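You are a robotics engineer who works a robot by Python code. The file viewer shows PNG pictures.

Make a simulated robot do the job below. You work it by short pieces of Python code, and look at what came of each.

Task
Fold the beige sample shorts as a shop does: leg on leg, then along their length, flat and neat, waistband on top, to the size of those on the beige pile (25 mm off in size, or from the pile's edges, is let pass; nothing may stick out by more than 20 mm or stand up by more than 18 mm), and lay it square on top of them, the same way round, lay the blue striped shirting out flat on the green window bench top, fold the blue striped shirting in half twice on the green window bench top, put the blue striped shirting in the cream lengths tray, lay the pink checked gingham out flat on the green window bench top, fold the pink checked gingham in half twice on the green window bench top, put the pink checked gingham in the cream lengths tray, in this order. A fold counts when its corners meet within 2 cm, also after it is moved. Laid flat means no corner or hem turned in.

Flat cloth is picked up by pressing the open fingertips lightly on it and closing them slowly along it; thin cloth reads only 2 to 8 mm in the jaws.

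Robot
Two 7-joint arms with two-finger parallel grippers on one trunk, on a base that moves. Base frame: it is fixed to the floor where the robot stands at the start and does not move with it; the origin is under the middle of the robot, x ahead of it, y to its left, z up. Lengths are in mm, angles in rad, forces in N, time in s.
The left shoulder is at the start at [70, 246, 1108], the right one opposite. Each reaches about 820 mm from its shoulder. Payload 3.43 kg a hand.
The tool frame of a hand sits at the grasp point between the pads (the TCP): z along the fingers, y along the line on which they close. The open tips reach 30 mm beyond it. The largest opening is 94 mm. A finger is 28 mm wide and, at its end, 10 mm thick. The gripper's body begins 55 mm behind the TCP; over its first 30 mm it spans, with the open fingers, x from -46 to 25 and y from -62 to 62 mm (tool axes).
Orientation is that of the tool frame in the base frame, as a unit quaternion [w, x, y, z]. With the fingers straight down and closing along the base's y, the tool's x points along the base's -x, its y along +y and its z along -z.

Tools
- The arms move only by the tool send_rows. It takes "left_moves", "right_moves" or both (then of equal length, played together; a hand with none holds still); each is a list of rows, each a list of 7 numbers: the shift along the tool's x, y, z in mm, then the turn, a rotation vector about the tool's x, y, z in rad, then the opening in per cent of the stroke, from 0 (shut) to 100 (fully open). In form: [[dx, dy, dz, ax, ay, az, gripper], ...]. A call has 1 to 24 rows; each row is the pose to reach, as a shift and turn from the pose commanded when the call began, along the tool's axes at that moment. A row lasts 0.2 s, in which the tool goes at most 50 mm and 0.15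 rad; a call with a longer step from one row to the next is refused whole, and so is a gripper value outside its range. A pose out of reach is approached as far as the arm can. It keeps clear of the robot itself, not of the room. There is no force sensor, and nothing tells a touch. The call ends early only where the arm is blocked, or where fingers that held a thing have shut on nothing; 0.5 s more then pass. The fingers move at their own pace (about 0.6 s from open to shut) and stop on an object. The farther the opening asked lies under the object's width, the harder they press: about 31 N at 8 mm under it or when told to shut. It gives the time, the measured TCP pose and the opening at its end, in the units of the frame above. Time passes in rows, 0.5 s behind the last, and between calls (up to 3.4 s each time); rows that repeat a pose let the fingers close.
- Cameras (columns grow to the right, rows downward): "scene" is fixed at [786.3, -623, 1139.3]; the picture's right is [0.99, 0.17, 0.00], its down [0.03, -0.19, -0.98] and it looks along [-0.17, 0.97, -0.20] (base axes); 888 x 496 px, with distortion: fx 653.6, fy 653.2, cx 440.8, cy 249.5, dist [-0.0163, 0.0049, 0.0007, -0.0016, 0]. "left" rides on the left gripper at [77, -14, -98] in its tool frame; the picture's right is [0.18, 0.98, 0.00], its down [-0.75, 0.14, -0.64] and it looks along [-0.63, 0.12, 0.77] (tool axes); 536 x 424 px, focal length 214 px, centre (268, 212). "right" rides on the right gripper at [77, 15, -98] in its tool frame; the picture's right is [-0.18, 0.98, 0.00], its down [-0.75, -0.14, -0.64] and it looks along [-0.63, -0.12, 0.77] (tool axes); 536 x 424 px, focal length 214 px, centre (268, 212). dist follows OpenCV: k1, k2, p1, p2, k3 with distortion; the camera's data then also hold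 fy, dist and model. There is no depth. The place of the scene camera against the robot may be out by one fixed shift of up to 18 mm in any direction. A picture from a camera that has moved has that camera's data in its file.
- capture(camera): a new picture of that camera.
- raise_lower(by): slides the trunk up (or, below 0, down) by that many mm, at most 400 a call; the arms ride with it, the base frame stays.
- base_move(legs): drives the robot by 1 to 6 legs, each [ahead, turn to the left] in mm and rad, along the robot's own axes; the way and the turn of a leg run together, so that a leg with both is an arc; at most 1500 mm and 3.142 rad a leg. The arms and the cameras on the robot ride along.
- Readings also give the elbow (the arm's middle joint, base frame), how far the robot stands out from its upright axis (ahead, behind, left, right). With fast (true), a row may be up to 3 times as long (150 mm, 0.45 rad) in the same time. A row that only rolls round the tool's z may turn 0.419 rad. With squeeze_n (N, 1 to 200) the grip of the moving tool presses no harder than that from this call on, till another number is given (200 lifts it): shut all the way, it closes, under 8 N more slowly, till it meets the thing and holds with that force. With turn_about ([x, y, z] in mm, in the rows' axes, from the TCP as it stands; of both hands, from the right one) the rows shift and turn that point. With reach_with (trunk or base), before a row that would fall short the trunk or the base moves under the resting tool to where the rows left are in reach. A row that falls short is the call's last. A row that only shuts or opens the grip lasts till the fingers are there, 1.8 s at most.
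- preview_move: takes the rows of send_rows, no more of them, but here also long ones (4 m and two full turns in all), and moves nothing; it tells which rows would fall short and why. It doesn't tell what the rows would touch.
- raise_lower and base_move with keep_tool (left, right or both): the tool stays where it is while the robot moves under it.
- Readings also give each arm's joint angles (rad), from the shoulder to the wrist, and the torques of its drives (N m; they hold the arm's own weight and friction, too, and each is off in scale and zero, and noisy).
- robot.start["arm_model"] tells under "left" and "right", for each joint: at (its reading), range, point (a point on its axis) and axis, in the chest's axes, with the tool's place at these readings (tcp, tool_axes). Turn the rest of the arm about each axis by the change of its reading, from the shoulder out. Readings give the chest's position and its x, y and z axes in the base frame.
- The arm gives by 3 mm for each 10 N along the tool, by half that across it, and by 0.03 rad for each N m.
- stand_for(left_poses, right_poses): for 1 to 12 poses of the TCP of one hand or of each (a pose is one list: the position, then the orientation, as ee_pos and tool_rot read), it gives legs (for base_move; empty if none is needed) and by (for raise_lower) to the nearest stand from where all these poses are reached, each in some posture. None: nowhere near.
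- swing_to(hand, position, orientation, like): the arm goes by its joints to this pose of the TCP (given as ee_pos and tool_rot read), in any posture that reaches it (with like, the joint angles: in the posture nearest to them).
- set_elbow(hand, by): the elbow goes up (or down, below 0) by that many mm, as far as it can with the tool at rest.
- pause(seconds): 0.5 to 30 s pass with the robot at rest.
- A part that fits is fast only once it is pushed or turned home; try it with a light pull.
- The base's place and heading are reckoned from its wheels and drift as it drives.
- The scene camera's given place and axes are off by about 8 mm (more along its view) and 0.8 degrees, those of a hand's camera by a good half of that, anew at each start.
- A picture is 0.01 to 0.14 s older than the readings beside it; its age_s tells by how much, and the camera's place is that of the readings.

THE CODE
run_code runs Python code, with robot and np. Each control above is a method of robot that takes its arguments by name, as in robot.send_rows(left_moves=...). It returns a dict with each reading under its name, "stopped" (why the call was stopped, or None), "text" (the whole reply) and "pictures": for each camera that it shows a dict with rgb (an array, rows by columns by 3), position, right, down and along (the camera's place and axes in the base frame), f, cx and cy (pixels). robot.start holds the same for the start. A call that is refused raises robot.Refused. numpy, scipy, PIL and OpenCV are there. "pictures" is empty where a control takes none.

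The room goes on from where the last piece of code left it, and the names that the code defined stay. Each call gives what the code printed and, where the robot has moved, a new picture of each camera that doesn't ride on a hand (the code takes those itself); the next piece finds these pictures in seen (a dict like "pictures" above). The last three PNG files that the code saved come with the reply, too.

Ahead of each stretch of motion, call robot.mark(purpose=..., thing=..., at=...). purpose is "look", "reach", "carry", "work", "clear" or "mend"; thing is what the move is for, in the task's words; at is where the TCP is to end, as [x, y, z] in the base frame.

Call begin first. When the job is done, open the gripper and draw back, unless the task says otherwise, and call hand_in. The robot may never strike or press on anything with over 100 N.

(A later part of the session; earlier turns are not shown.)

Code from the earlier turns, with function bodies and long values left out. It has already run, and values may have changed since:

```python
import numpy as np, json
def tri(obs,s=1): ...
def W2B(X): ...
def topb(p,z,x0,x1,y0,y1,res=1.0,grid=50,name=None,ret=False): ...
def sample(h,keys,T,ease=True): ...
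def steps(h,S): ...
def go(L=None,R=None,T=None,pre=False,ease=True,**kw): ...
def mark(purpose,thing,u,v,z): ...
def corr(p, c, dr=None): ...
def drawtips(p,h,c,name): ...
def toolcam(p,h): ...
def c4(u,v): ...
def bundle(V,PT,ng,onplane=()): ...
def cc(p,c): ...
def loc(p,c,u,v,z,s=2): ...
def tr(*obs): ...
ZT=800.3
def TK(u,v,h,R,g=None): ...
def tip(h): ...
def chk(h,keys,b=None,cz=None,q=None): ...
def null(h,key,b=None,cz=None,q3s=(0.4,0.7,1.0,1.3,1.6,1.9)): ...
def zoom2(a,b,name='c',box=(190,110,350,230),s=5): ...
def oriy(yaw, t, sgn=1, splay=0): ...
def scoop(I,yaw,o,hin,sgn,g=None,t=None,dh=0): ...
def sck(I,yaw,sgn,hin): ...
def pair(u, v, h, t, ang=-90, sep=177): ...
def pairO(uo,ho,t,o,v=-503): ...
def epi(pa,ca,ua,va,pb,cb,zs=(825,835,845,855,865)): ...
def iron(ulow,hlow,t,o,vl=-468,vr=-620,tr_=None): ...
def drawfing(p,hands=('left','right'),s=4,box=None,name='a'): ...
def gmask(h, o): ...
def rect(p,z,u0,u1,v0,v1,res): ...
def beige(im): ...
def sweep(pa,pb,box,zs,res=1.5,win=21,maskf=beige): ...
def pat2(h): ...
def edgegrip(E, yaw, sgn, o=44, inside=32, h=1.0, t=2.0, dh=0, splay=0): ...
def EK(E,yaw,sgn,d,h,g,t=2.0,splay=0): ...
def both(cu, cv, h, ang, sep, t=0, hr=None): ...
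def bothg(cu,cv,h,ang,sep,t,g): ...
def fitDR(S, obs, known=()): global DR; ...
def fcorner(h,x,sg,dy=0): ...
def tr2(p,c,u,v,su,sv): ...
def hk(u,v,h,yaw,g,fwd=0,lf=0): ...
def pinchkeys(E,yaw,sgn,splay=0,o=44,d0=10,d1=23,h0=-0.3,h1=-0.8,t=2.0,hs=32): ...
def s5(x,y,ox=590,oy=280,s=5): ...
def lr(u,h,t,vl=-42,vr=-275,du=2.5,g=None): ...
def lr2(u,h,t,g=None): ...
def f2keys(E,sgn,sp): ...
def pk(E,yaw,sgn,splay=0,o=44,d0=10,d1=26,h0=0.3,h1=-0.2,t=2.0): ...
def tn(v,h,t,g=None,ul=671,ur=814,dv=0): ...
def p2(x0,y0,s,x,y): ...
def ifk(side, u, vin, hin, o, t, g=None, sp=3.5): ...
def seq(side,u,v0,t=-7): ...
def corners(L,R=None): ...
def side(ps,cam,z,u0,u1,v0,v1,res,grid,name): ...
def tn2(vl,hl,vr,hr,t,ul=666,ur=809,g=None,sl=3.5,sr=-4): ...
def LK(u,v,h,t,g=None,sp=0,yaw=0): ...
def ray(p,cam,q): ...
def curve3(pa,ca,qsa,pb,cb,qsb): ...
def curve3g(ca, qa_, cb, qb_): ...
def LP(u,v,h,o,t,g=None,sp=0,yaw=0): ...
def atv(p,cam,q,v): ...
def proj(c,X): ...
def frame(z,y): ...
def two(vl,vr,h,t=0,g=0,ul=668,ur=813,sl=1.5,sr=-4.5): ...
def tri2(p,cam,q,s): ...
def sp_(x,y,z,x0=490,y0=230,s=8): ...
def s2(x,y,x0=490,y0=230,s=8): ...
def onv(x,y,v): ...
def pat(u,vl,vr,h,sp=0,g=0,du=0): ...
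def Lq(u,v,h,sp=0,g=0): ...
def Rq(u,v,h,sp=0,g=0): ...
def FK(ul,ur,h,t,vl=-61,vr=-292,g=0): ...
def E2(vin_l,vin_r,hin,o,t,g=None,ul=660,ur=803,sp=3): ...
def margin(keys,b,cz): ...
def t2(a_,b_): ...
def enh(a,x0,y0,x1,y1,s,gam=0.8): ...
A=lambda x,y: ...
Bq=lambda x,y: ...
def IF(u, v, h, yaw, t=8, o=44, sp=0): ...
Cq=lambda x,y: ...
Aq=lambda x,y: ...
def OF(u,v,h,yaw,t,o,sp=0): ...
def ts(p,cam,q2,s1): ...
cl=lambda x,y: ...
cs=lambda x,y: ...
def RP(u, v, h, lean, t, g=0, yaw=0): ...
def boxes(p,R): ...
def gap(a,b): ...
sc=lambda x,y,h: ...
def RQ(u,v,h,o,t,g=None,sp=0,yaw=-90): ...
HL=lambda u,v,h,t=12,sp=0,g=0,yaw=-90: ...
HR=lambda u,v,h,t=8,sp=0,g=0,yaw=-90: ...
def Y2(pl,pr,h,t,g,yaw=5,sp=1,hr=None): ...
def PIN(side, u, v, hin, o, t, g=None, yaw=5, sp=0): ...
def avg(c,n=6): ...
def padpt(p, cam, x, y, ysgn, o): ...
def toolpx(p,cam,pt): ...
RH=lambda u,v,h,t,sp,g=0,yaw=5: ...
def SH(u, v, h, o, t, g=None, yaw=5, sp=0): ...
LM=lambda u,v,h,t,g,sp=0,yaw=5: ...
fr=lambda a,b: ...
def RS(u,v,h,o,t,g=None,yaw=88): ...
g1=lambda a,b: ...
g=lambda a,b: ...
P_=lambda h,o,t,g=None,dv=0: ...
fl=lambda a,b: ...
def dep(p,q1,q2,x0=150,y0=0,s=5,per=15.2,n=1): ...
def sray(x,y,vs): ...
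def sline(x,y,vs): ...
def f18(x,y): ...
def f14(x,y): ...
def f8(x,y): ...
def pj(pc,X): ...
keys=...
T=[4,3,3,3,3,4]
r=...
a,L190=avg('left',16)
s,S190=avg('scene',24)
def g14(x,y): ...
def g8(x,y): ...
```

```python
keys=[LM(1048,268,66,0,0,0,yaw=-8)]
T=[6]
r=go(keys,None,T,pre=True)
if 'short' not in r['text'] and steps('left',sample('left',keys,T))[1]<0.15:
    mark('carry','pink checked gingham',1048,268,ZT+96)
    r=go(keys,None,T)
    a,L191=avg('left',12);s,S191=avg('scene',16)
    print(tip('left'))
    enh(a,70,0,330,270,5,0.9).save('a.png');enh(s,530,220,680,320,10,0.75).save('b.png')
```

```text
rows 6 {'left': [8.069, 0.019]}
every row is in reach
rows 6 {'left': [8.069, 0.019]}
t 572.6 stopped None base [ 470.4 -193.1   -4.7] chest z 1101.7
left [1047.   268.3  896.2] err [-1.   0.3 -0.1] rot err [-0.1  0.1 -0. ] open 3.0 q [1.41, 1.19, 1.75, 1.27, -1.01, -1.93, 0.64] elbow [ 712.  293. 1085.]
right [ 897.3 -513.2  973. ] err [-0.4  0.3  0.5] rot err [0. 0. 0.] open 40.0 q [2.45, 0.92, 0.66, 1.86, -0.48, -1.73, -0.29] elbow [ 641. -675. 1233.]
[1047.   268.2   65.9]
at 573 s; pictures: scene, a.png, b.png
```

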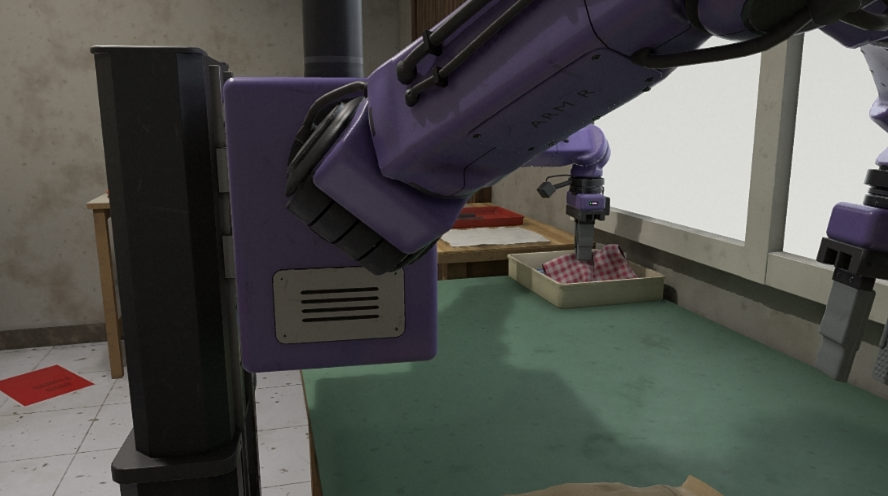

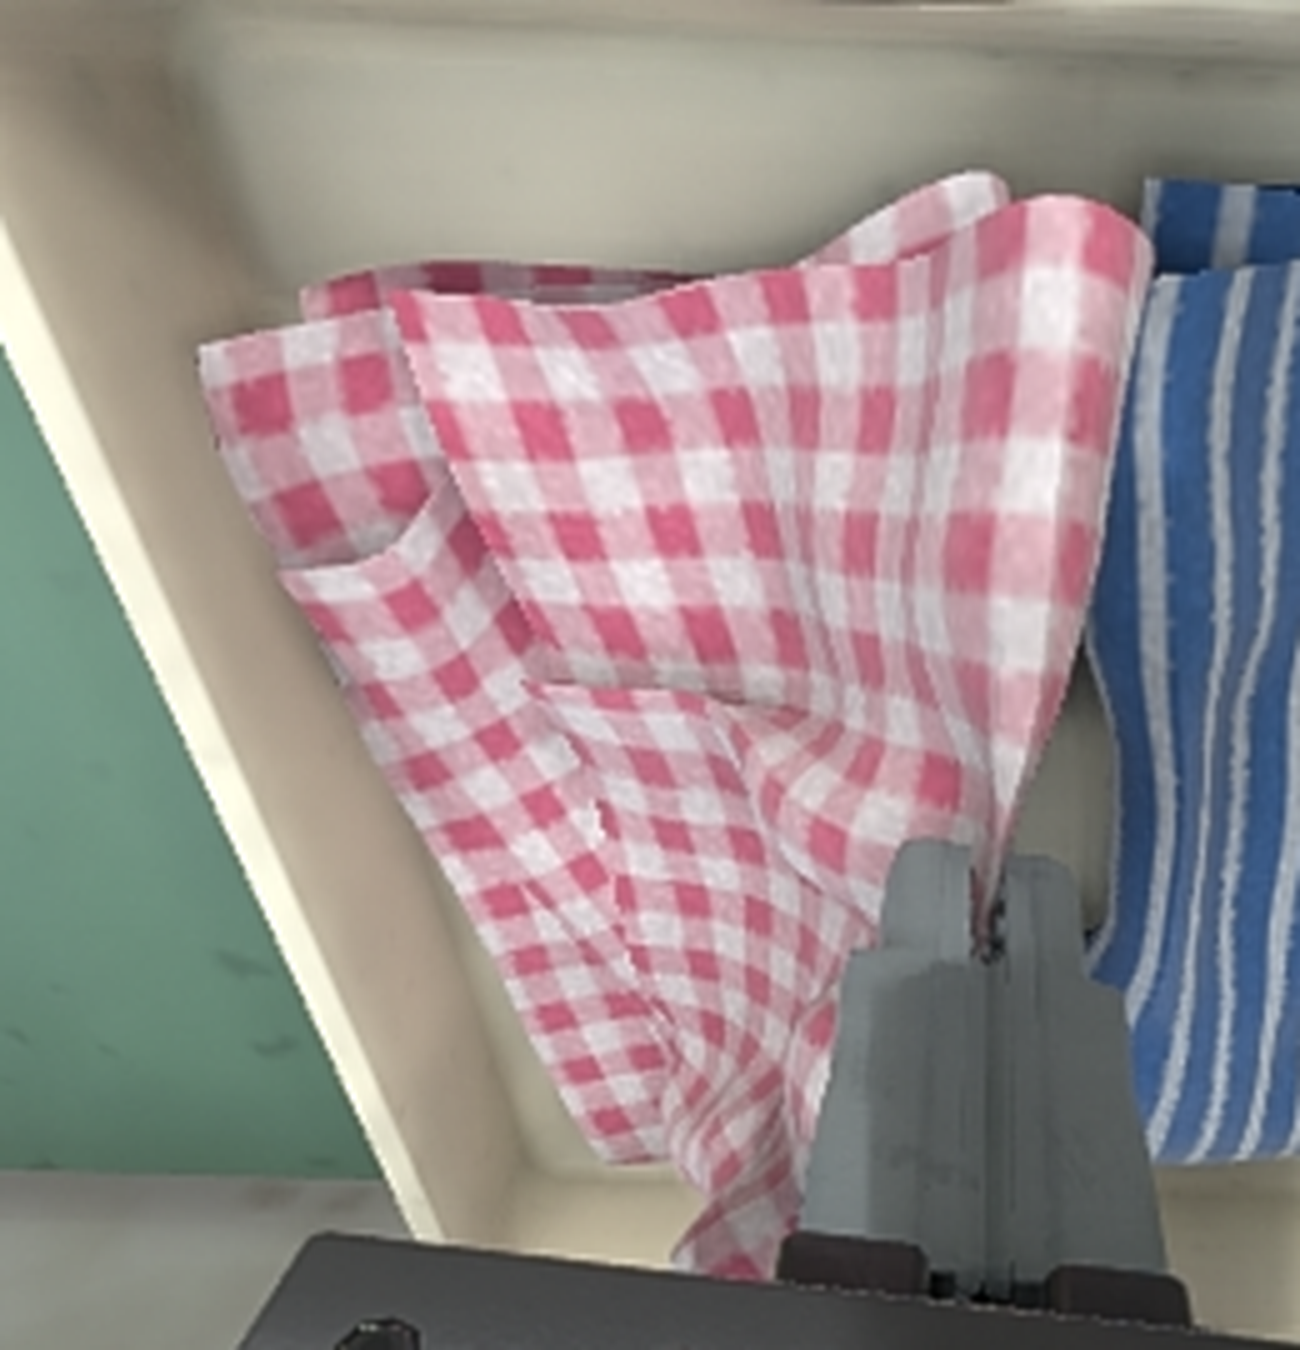

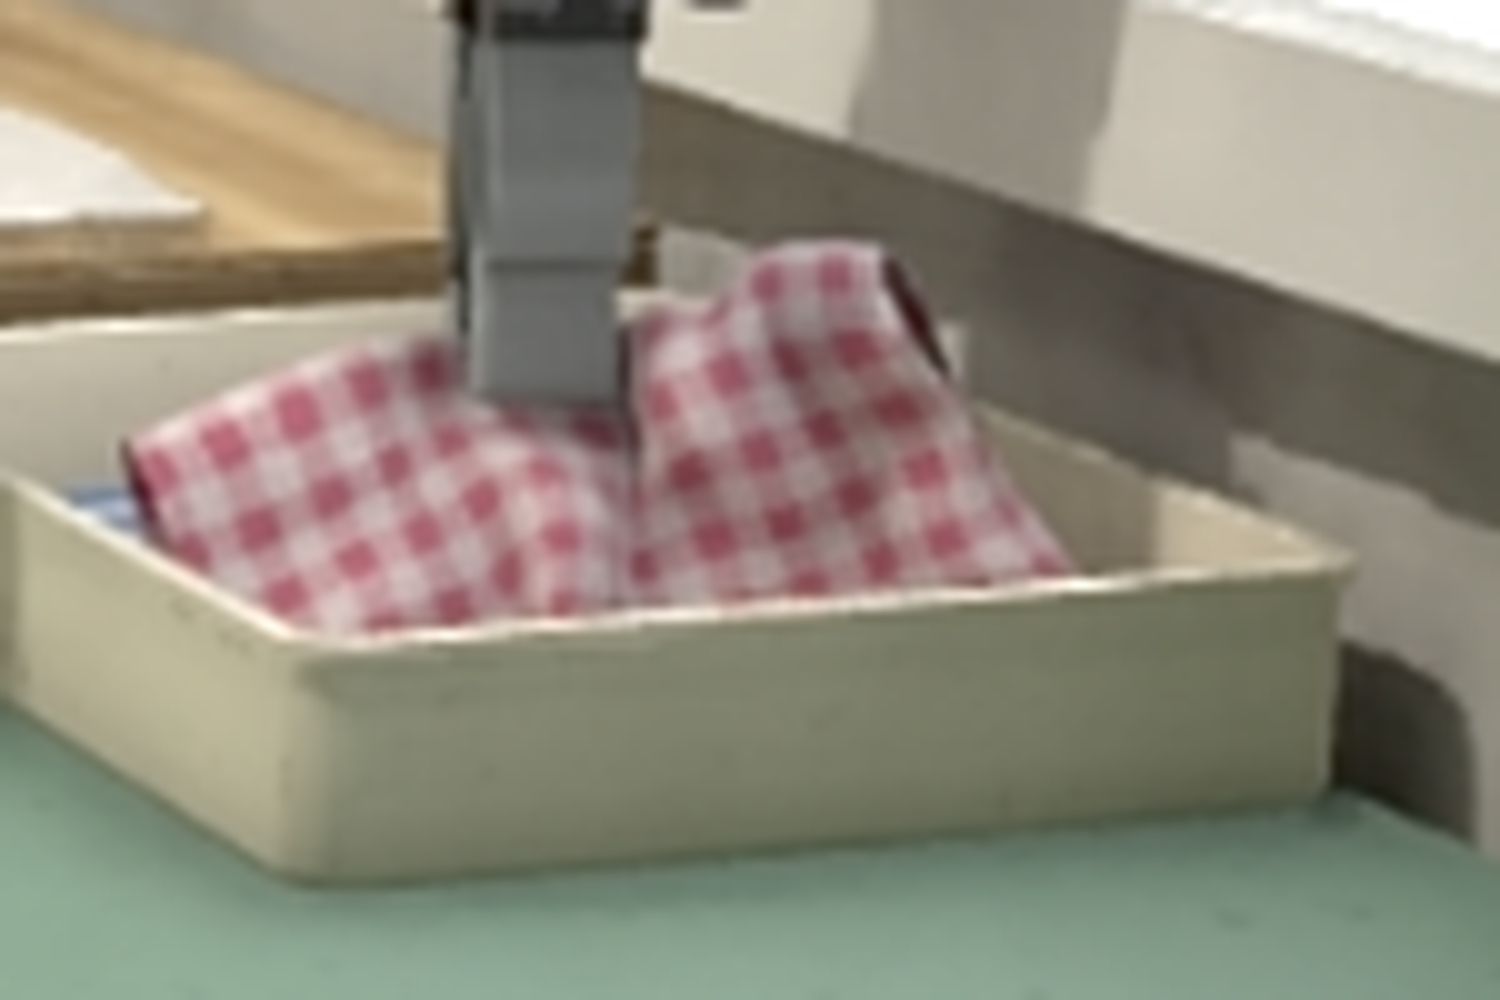

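```python
pts={'FR':(200,345),'NR':(300,290),'NL':(395,292),'FL':(280,570),'FLknee':(445,485),'B':(605,1160),'T':(680,1160),'outer edge':(530,685),'edge2':(620,880),'FLedge':(525,885),'in ridge':(985,172),'out ridge':(1100,200)}
for n,q in pts.items(): print(n,[loc(L191,'left',*p2(70,0,5,*q),ZT+z)[:2].tolist() for z in (4,12,25,45)])
print(W2B(L191['position'])-[0,0,ZT])
print('FR h',dep(L191,(262,402),(308,512),70,0,5), 'NL h',dep(L191,(542,428),(625,633),70,0,5,n=2),'FL h',dep(L191,(410,605),(505,738),70,0,5,n=2))
enh(a,100,40,230,170,10,0.9).save('a.png');enh(a,140,125,250,265,9,0.9).save('b.png')
```

```text
FR [[988.1, 148.0], [987.0, 152.9], [985.2, 160.9], [982.5, 173.2]]
NR [[980.5, 165.5], [979.7, 169.7], [978.5, 176.5], [976.5, 187.0]]
NL [[980.1, 179.4], [979.4, 183.0], [978.1, 188.9], [976.2, 198.0]]
FL [[1020.1, 147.9], [1017.7, 152.8], [1013.7, 160.8], [1007.7, 173.2]]
FLknee [[1005.6, 179.6], [1003.8, 183.2], [1000.8, 189.1], [996.3, 198.1]]
B [[1160.4, 177.0], [1152.1, 180.7], [1138.7, 186.7], [1118.1, 196.0]]
T [[1159.4, 196.0], [1151.2, 199.0], [1137.9, 203.7], [1117.4, 211.1]]
outer edge [[1038.0, 185.9], [1034.8, 189.2], [1029.7, 194.7], [1021.8, 203.0]]
edge2 [[1078.0, 195.1], [1073.2, 198.1], [1065.4, 202.9], [1053.3, 210.3]]
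FLedge [[1080.2, 175.3], [1075.3, 179.1], [1067.3, 185.2], [1055.0, 194.7]]
in ridge [[962.6, 265.3], [962.5, 265.4], [962.5, 265.5], [962.4, 265.6]]
out ridge [[964.8, 281.5], [964.7, 280.9], [964.5, 279.9], [964.2, 278.4]]
[969.01367402 264.11094176 194.        ]
FR h (np.float64(9.0), array([994., 157.]), array([1009.,  159.])) NL h (np.float64(14.0), array([995., 201.]), array([1024.,  208.])) FL h (np.float64(0.0), array([1026.,  166.]), array([1050.,  177.]))
at 573 s; pictures: a.png, b.png
```

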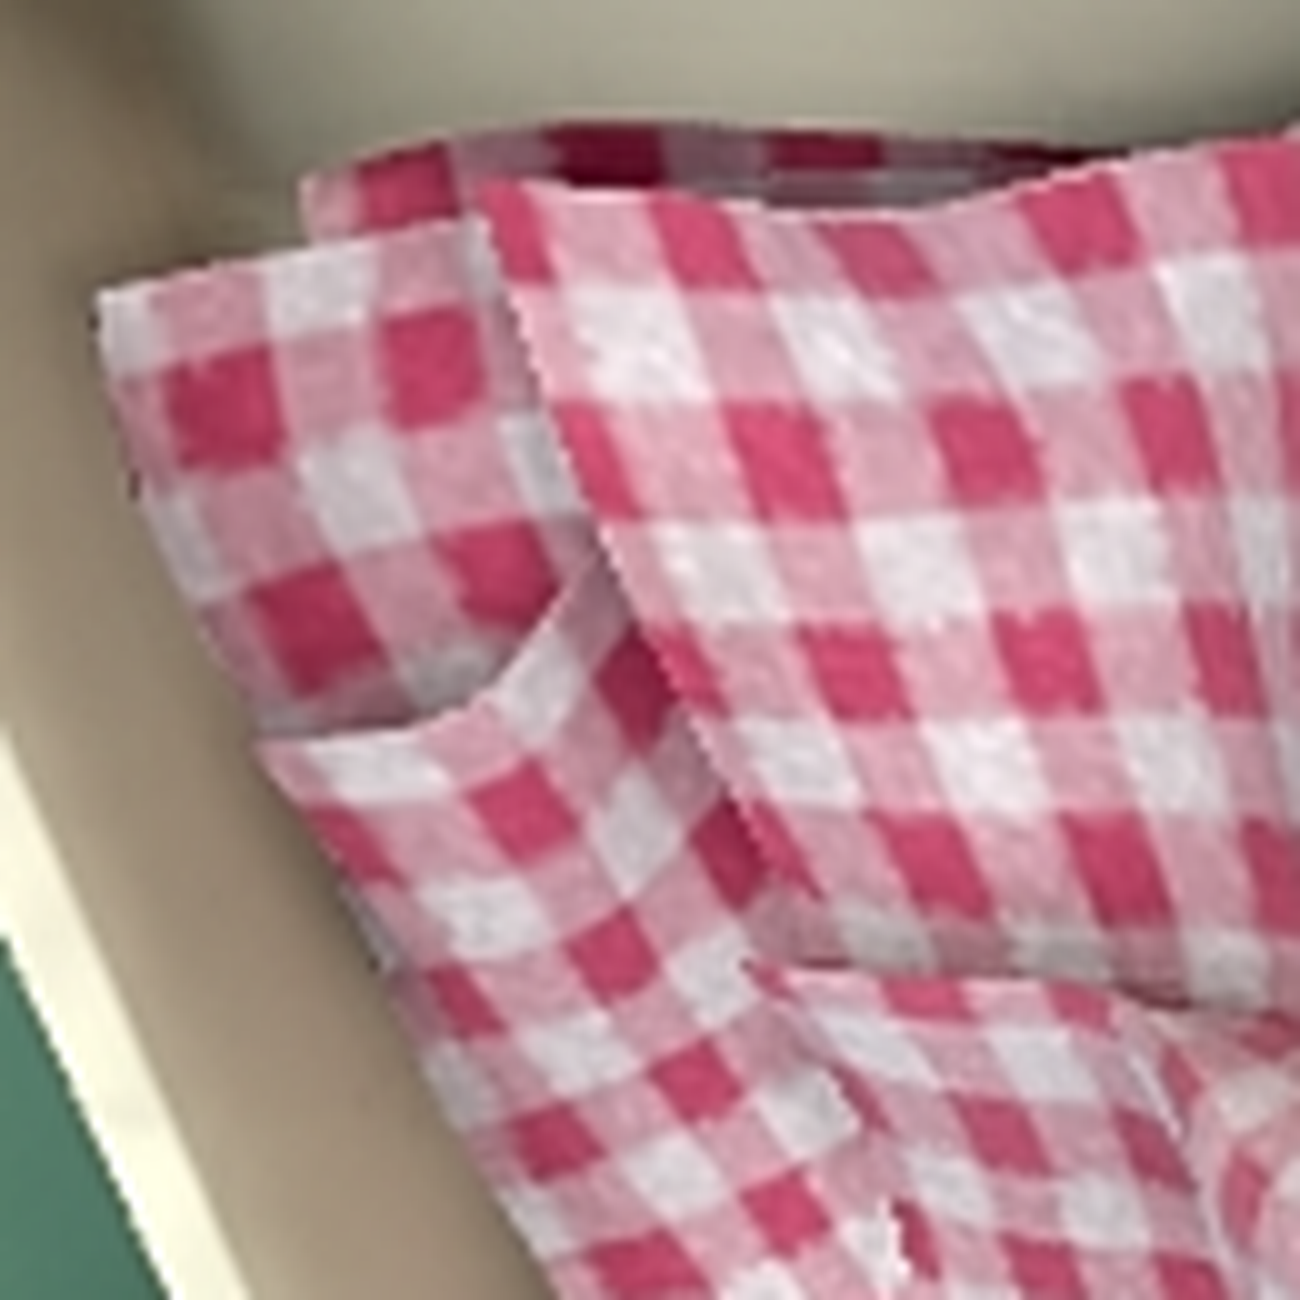

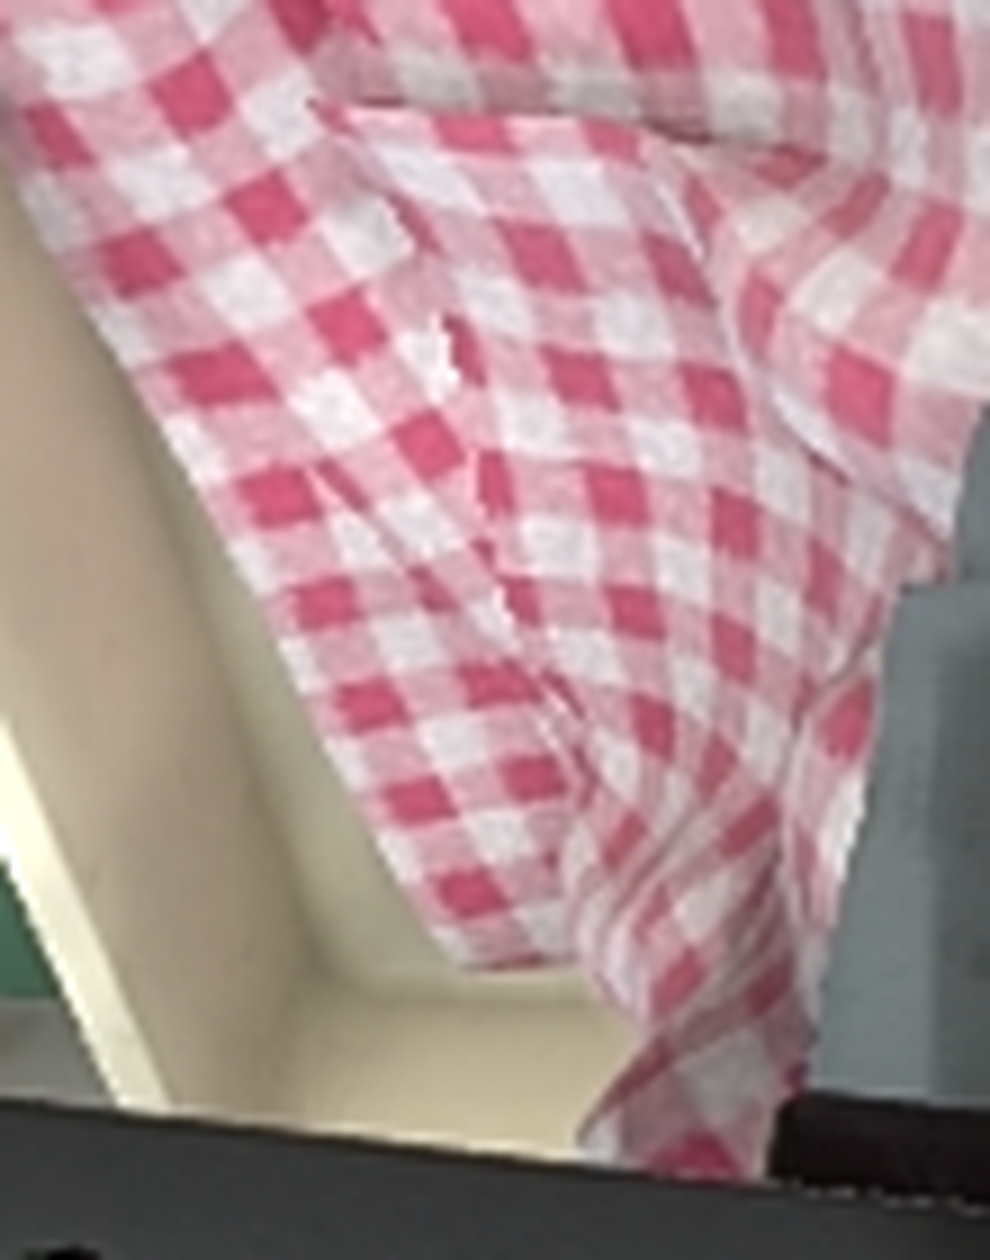

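```python
keys=[LM(1048,281,30,-18,0,0,yaw=-7)]
T=[6]
r=go(keys,None,T,pre=True)
if 'short' not in r['text'] and steps('left',sample('left',keys,T))[1]<0.15:
    mark('carry','pink checked gingham',1049,290,ZT+59)
    r=go(keys,None,T)
    a,L192=avg('left',12);s,S192=avg('scene',16)
    print(tip('left'))
    enh(a,70,0,330,270,5,0.9).save('a.png');enh(s,530,220,680,320,10,0.75).save('b.png')
```

```text
rows 6 {'left': [8.996, 0.065]}
every row is in reach
rows 6 {'left': [8.996, 0.065]}
t 574.3 stopped None base [ 470.4 -193.1   -4.7] chest z 1103.8
left [1047.6  290.3  859.1] err [-1.5  0.1  0.3] rot err [ 0.  -0.1  0.3] open 3.0 q [1.26, 1.11, 1.87, 0.93, -0.76, -1.92, 0.38] elbow [ 726.  281. 1065.]
right [ 897.2 -513.3  973. ] err [-0.5  0.2  0.5] rot err [0. 0. 0.] open 40.0 q [2.44, 0.92, 0.66, 1.87, -0.48, -1.73, -0.29] elbow [ 641. -675. 1234.]
[1046.6  281.1   30.3]
at 574 s; pictures: scene, a.png, b.png
```

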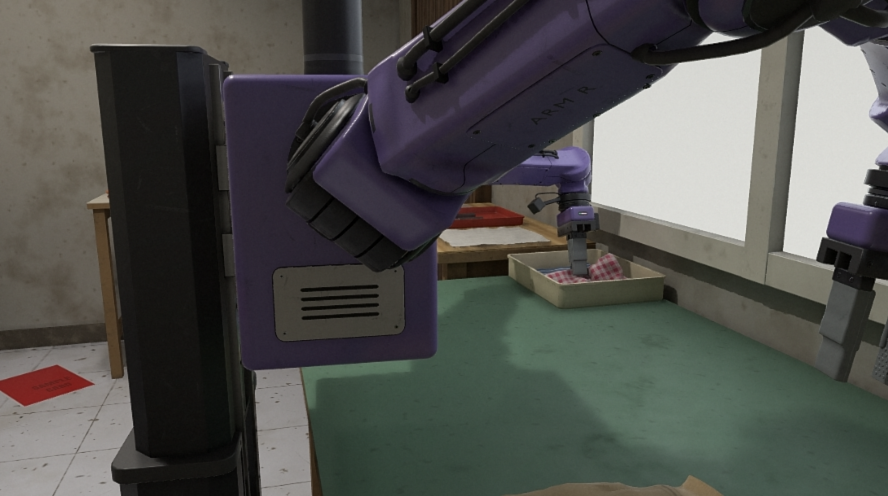

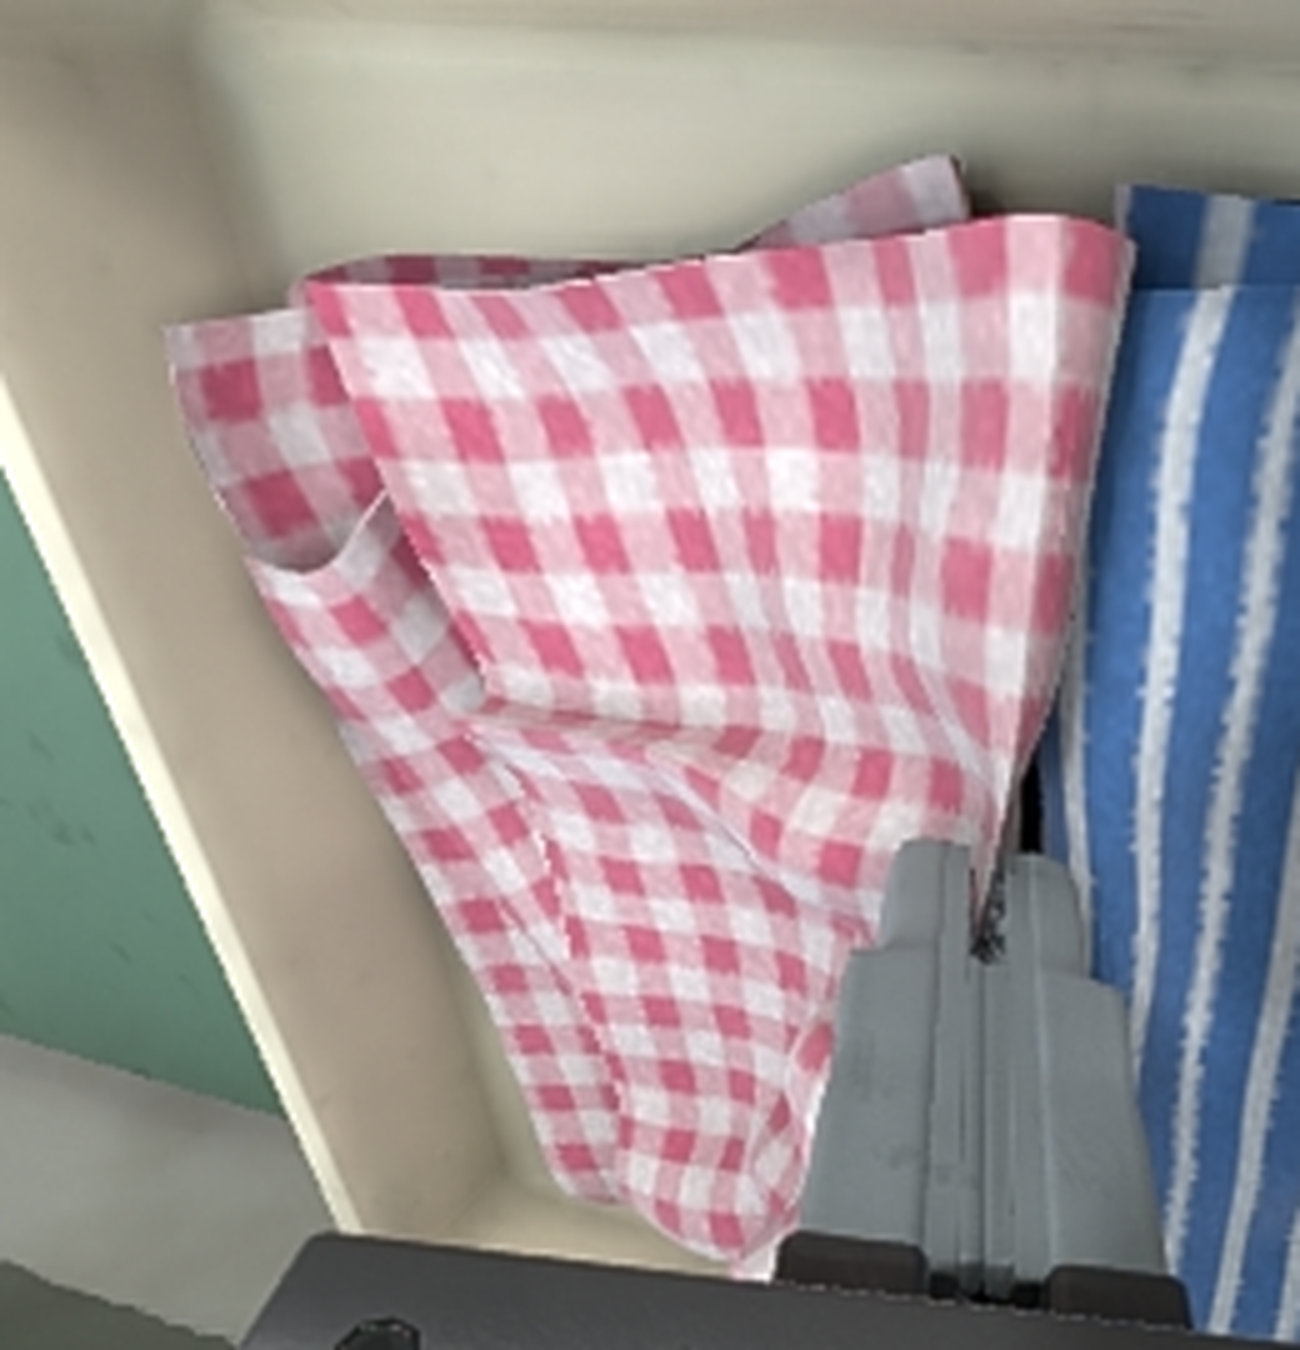

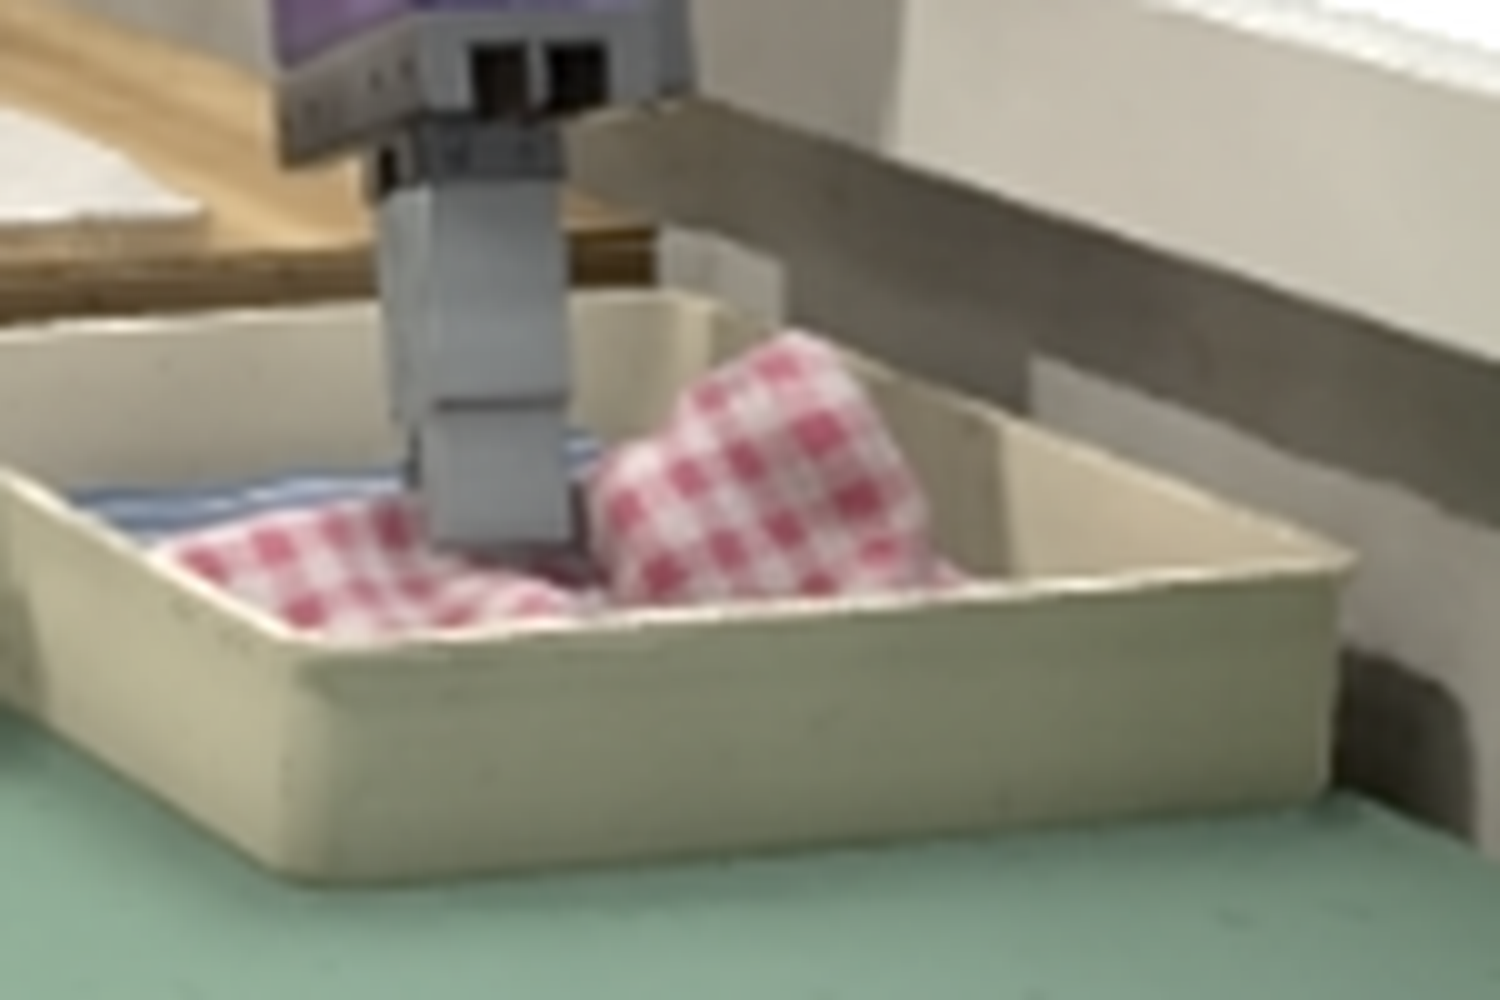

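```python
pts={'FR':(165,327),'NR':(292,295),'NL':(305,283),'FL':(245,557),'FLknee':(312,573),'FLhem':(385,492),'B':(585,1198),'T':(625,1190),'outer edge':(490,690),'edge2':(575,935),'FLedge':(505,905),'in ridge':(955,157),'out ridge':(1133,240)}
for n,q in pts.items(): print(n,[loc(L192,'left',*p2(70,0,5,*q),ZT+z)[:2].tolist() for z in (4,12,20,30)])
print(W2B(L192['position'])-[0,0,ZT])
def t3(pa,qa,pb,qb):
    X,res=tri([(cc(pa,'left'),*qa),(cc(pb,'left'),*qb)],2);X=W2B(X);X[2]-=ZT;return X.round(1),res
print('FR',t3(L191,p2(70,0,5,200,345),L192,p2(70,0,5,165,327)))
print('NL h',dep(L192,(473,425),(560,645),70,0,5,n=2),'T h',dep(L192,(665,1008),(675,1142),70,0,5,n=2))
enh(a,95,40,225,170,10,0.9).save('a.png');enh(a,140,125,250,265,9,0.9).save('b.png')
```

```text
FR [[988.2, 133.8], [987.1, 143.3], [985.9, 152.9], [984.5, 164.8]]
NR [[981.9, 160.6], [981.0, 168.8], [980.2, 176.9], [979.2, 187.1]]
NL [[980.2, 163.6], [979.4, 171.6], [978.7, 179.6], [977.8, 189.6]]
FL [[1021.7, 134.7], [1018.8, 144.2], [1015.9, 153.7], [1012.3, 165.6]]
FLknee [[1022.3, 148.7], [1019.4, 157.5], [1016.5, 166.3], [1012.8, 177.3]]
FLhem [[1007.1, 168.8], [1005.0, 176.6], [1002.9, 184.3], [1000.2, 194.0]]
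B [[1165.0, 177.0], [1154.7, 184.3], [1144.4, 191.6], [1131.5, 200.8]]
T [[1157.5, 189.5], [1147.6, 196.2], [1137.7, 202.9], [1125.3, 211.2]]
outer edge [[1037.0, 181.2], [1033.3, 188.3], [1029.6, 195.3], [1025.0, 204.2]]
edge2 [[1085.2, 189.2], [1079.0, 195.9], [1072.8, 202.6], [1065.1, 210.9]]
FLedge [[1082.1, 173.5], [1076.1, 181.0], [1070.1, 188.5], [1062.6, 197.8]]
in ridge [[960.1, 263.7], [960.4, 266.5], [960.7, 269.3], [961.0, 272.9]]
out ridge [[966.2, 286.0], [966.2, 287.7], [966.1, 289.3], [966.1, 291.4]]
[973.13224107 314.96688935 156.3       ]
FR (array([984.7, 163.1,  28.6]), [0.0, 0.0])
NL h (np.float64(13.0), array([994., 196.]), array([1023.,  204.])) T h (np.float64(36.0), array([1071.,  231.]), array([1101.,  229.]))
at 574 s; pictures: a.png, b.png
```

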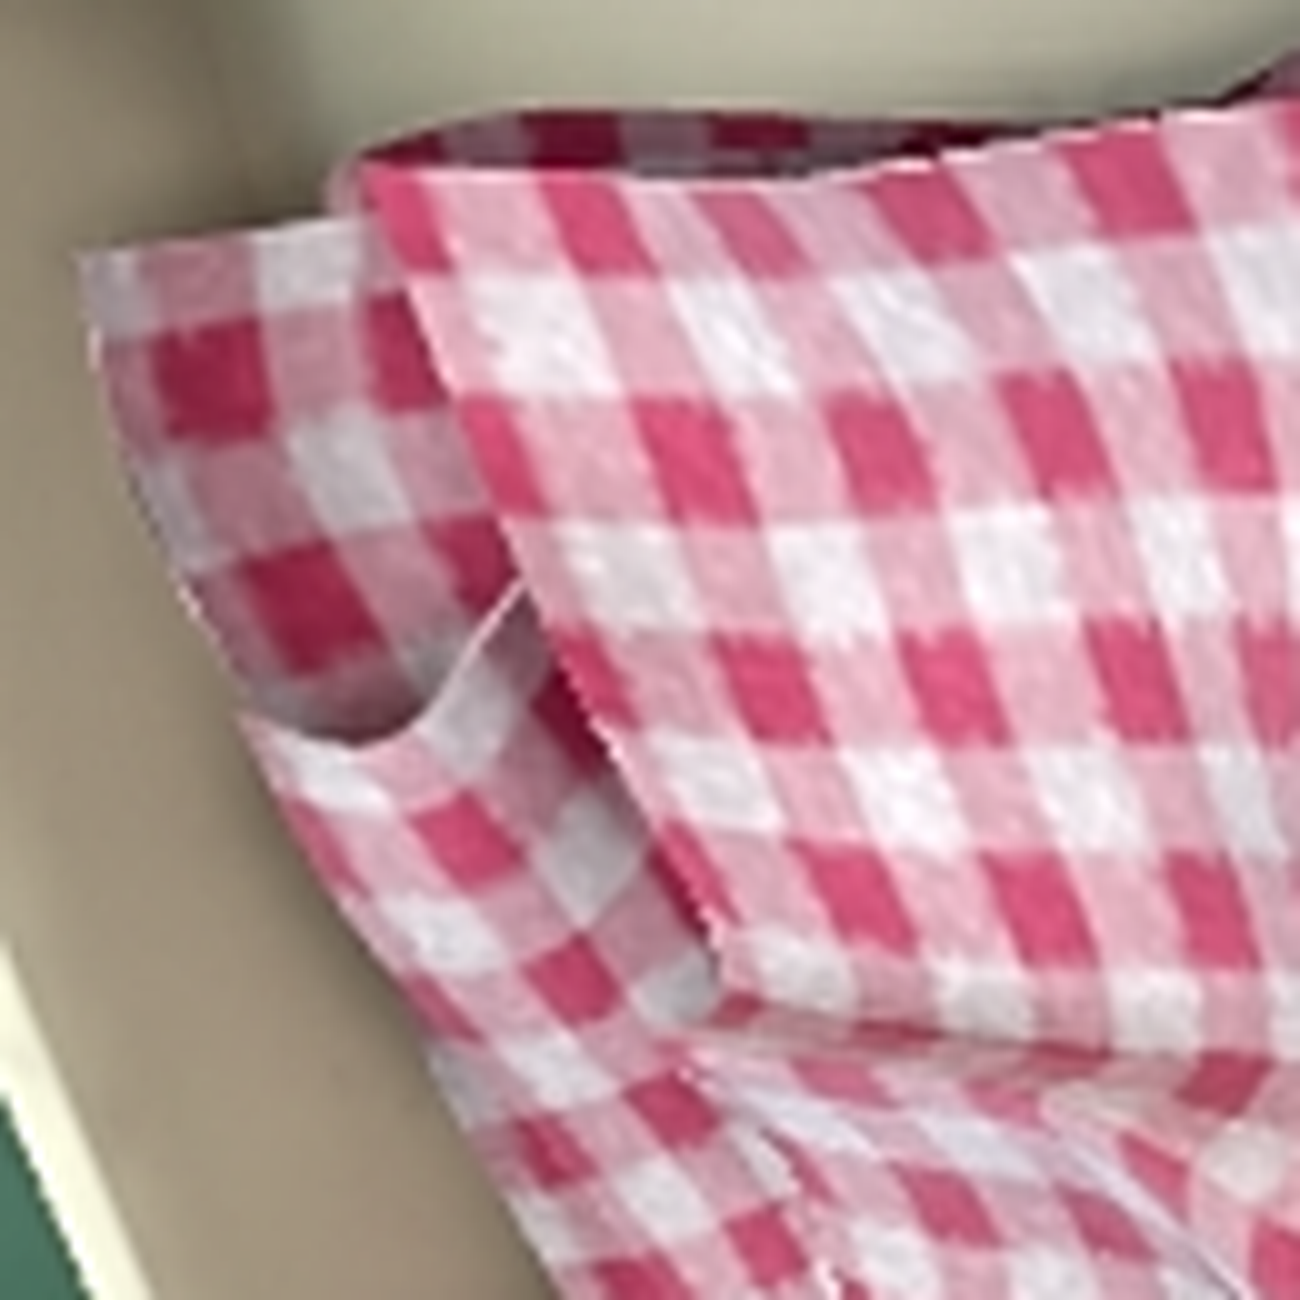

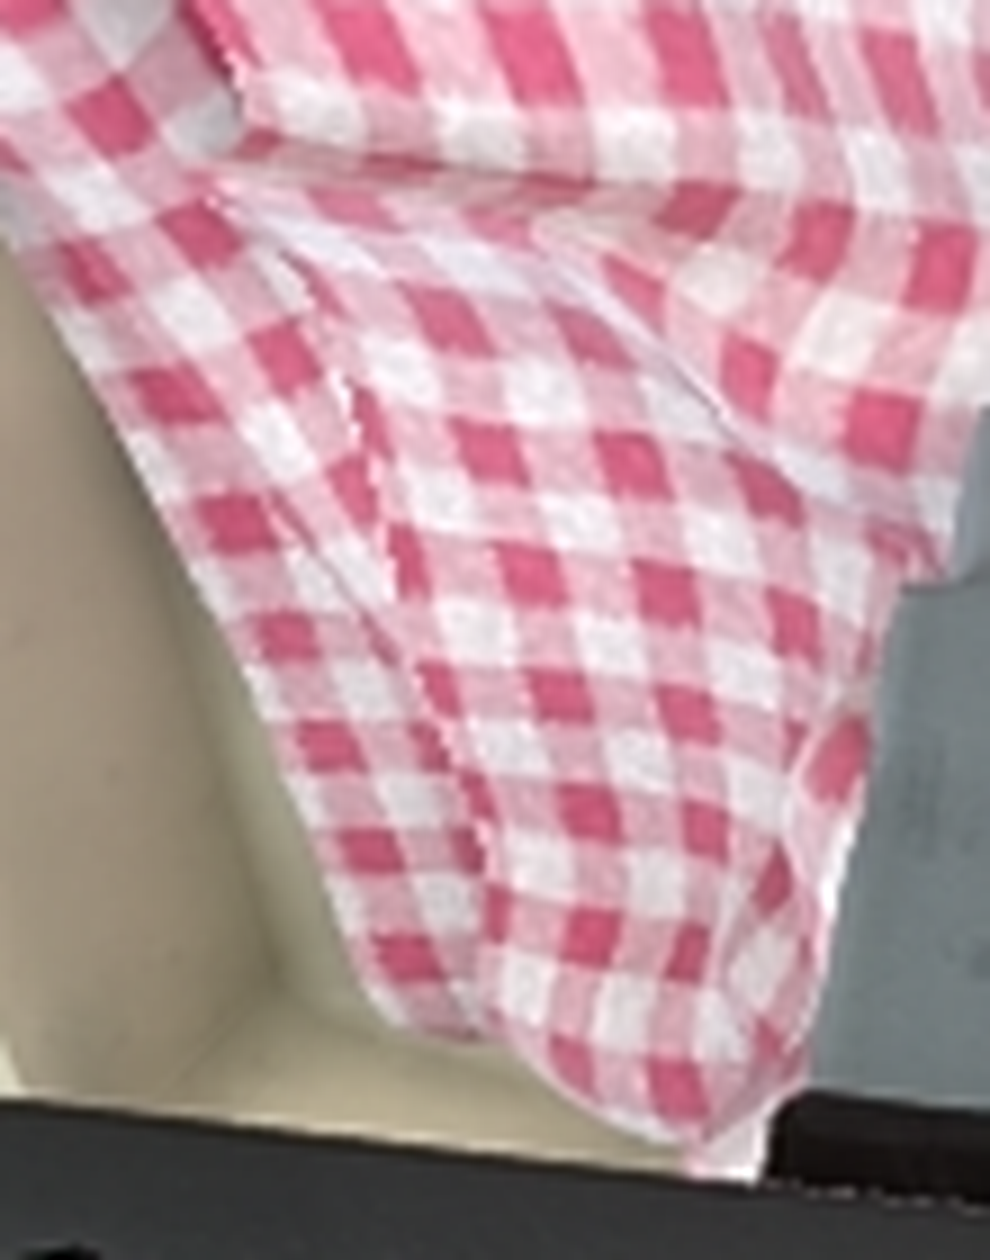

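```python
A1=lambda x,y:p2(100,40,10,x,y);A2=lambda x,y:p2(95,40,10,x,y);Bq=lambda x,y:p2(140,125,9,x,y)
for n,q1,q2 in (('FL corner',A1(255,738),A2(240,713)),('FLe0',A1(345,840),A2(315,835)),('FLe1',A1(460,1005),A2(440,1005)),('FL s0',A1(525,810),A2(465,840)),('FL s1',A1(615,950),A2(575,980)),('FL s2',A1(695,1080),A2(665,1110)),('FL s3',A1(785,1215),A2(770,1250)),('FL s4',Bq(345,320),Bq(285,350)),('FR0',A1(225,408),A2(210,380)),('FR1',A1(312,628),A2(305,610)),('FR6',Bq(280,495),Bq(240,525)),('FR10',Bq(470,895),Bq(410,960)),('NR',A1(300,182),A2(328,185))):
    print(n,t3(L191,q1,L192,q2),[loc(L192,'left',*q2,ZT+z)[:2].tolist() for z in (6,15)])
topb(cc(L192,'left'),ZT+10,940,1180,130,320,res=0.2,grid=20,name='a')
```

```text
FL corner (array([1013.4,  161.4,   26.5]), [0.2, 0.2]) [[1020.9, 137.1], [1017.6, 147.8]]
FLe0 (array([1020.7,  166.1,   27.4]), [0.6, 0.6]) [[1030.4, 141.2], [1026.6, 151.6]]
FLe1 (array([1035.2,  168.1,   22.6]), [0.4, 0.4]) [[1044.2, 149.7], [1039.6, 159.6]]
FL s0 (array([1018.3,  180.6,   27.5]), [1.1, 1.1]) [[1028.2, 158.0], [1024.6, 167.4]]
FL s1 (array([1030.7,  181.8,   21.7]), [0.7, 0.7]) [[1039.0, 166.0], [1034.7, 175.0]]
FL s2 (array([1043.1,  183.7,   17.6]), [0.3, 0.3]) [[1049.8, 172.5], [1044.9, 181.1]]
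FL s3 (array([1058.3,  186.2,   11.9]), [0.0, 0.0]) [[1062.0, 180.9], [1056.3, 189.0]]
FL s4 (array([1057. ,  186.4,   12.2]), [0.1, 0.1]) [[1060.9, 180.8], [1055.3, 188.9]]
FR0 (array([991.8, 166.4,  24.6]), [0.1, 0.1]) [[995.3, 145.3], [993.6, 155.5]]
FR1 (array([1006.5,  166. ,   22.2]), [0.1, 0.1]) [[1011.4, 147.9], [1008.7, 157.9]]
FR6 (array([1080.7,  173.6,   10.4]), [0.6, 0.6]) [[1084.9, 169.2], [1077.8, 178.0]]
FR10 (array([1141.2,  184.3,   11.3]), [0.9, 0.9]) [[1148.8, 179.3], [1138.1, 187.5]]
NR (array([980.1, 171. ,  14.6]), [0.5, 0.5]) [[981.4, 162.2], [980.5, 171.4]]
at 574 s; pictures: a.png
```

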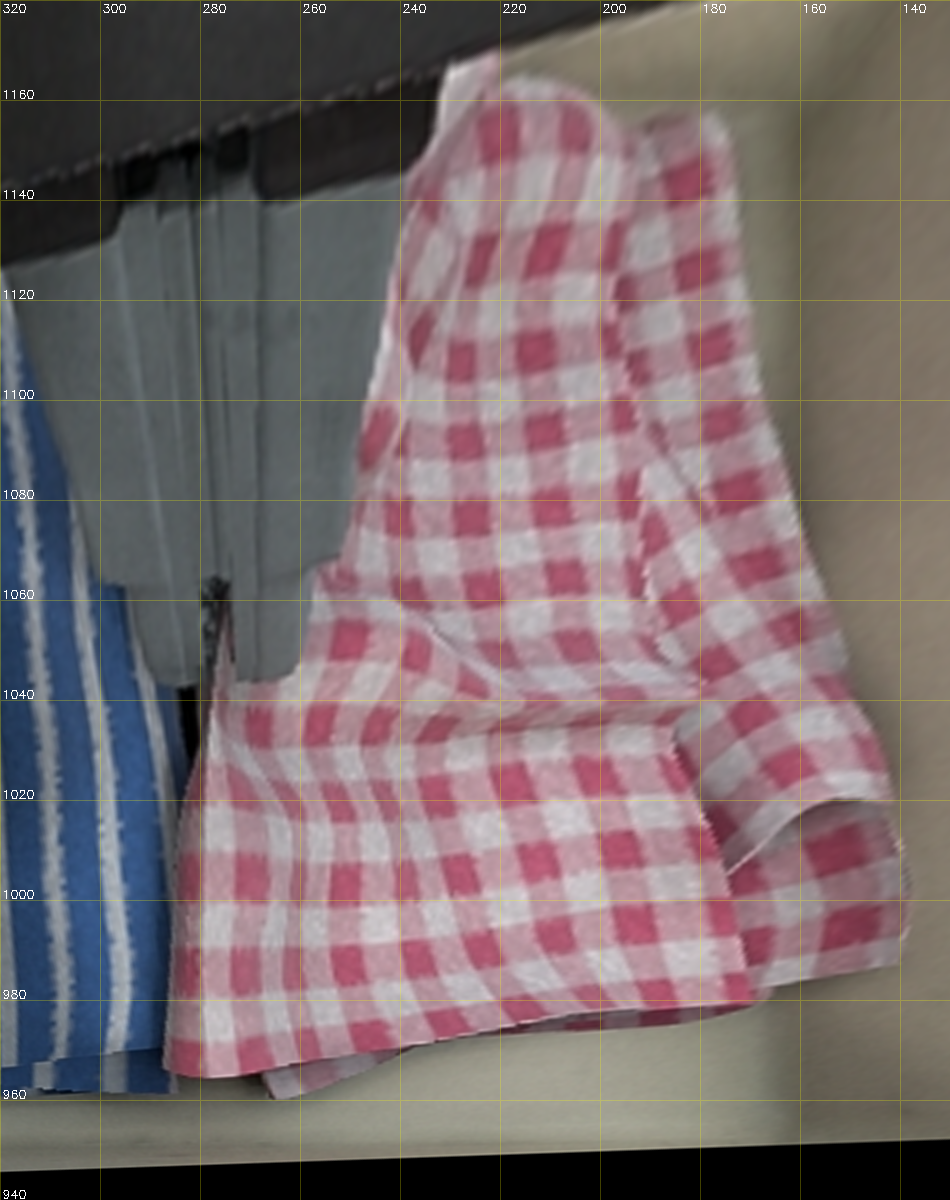

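```python
keys=[SH(1048.2,282.4,29.5,20,18,yaw=-7),SH(1050,293,62,22,16,yaw=-7),LM(1066,285,112,-6,40,0,yaw=-4)]
T=[4,3,4]
r=go(keys,None,T,pre=True)
if 'short' not in r['text'] and steps('left',sample('left',keys,T))[1]<0.15:
    mark('clear','pink checked gingham',1066,288,ZT+142)
    r=go(keys,None,T)
    a,L193=avg('left',12);s,S193=avg('scene',16)
    print(tip('left'))
    enh(a,130,10,400,260,5,0.9).save('a.png');enh(s,530,220,680,320,10,0.75).save('b.png')
    L193['rgb']=a.astype(np.uint8);topb(cc(L193,'left'),ZT+12,940,1180,130,340,res=0.2,grid=20,name='c')
```

```text
rows 11 {'left': [15.182, 0.056]}
every row is in reach
rows 11 {'left': [15.182, 0.056]}
t 577.0 stopped None base [ 470.4 -193.1   -4.7] chest z 1103.8
left [1065.2  288.9  941.7] err [-1.   0.8 -0.4] rot err [-0.2 -0.2 -0.1] open 39.7 q [1.5, 1.1, 1.78, 1.03, -0.87, -2.07, 0.64] elbow [ 734.  278. 1098.]
right [ 897.3 -513.4  972.9] err [-0.4  0.1  0.4] rot err [0. 0. 0.] open 40.0 q [2.44, 0.92, 0.66, 1.87, -0.48, -1.73, -0.29] elbow [ 641. -675. 1234.]
[1065.1  285.7  111.6]
at 577 s; pictures: scene, a.png, b.png, c.png
```

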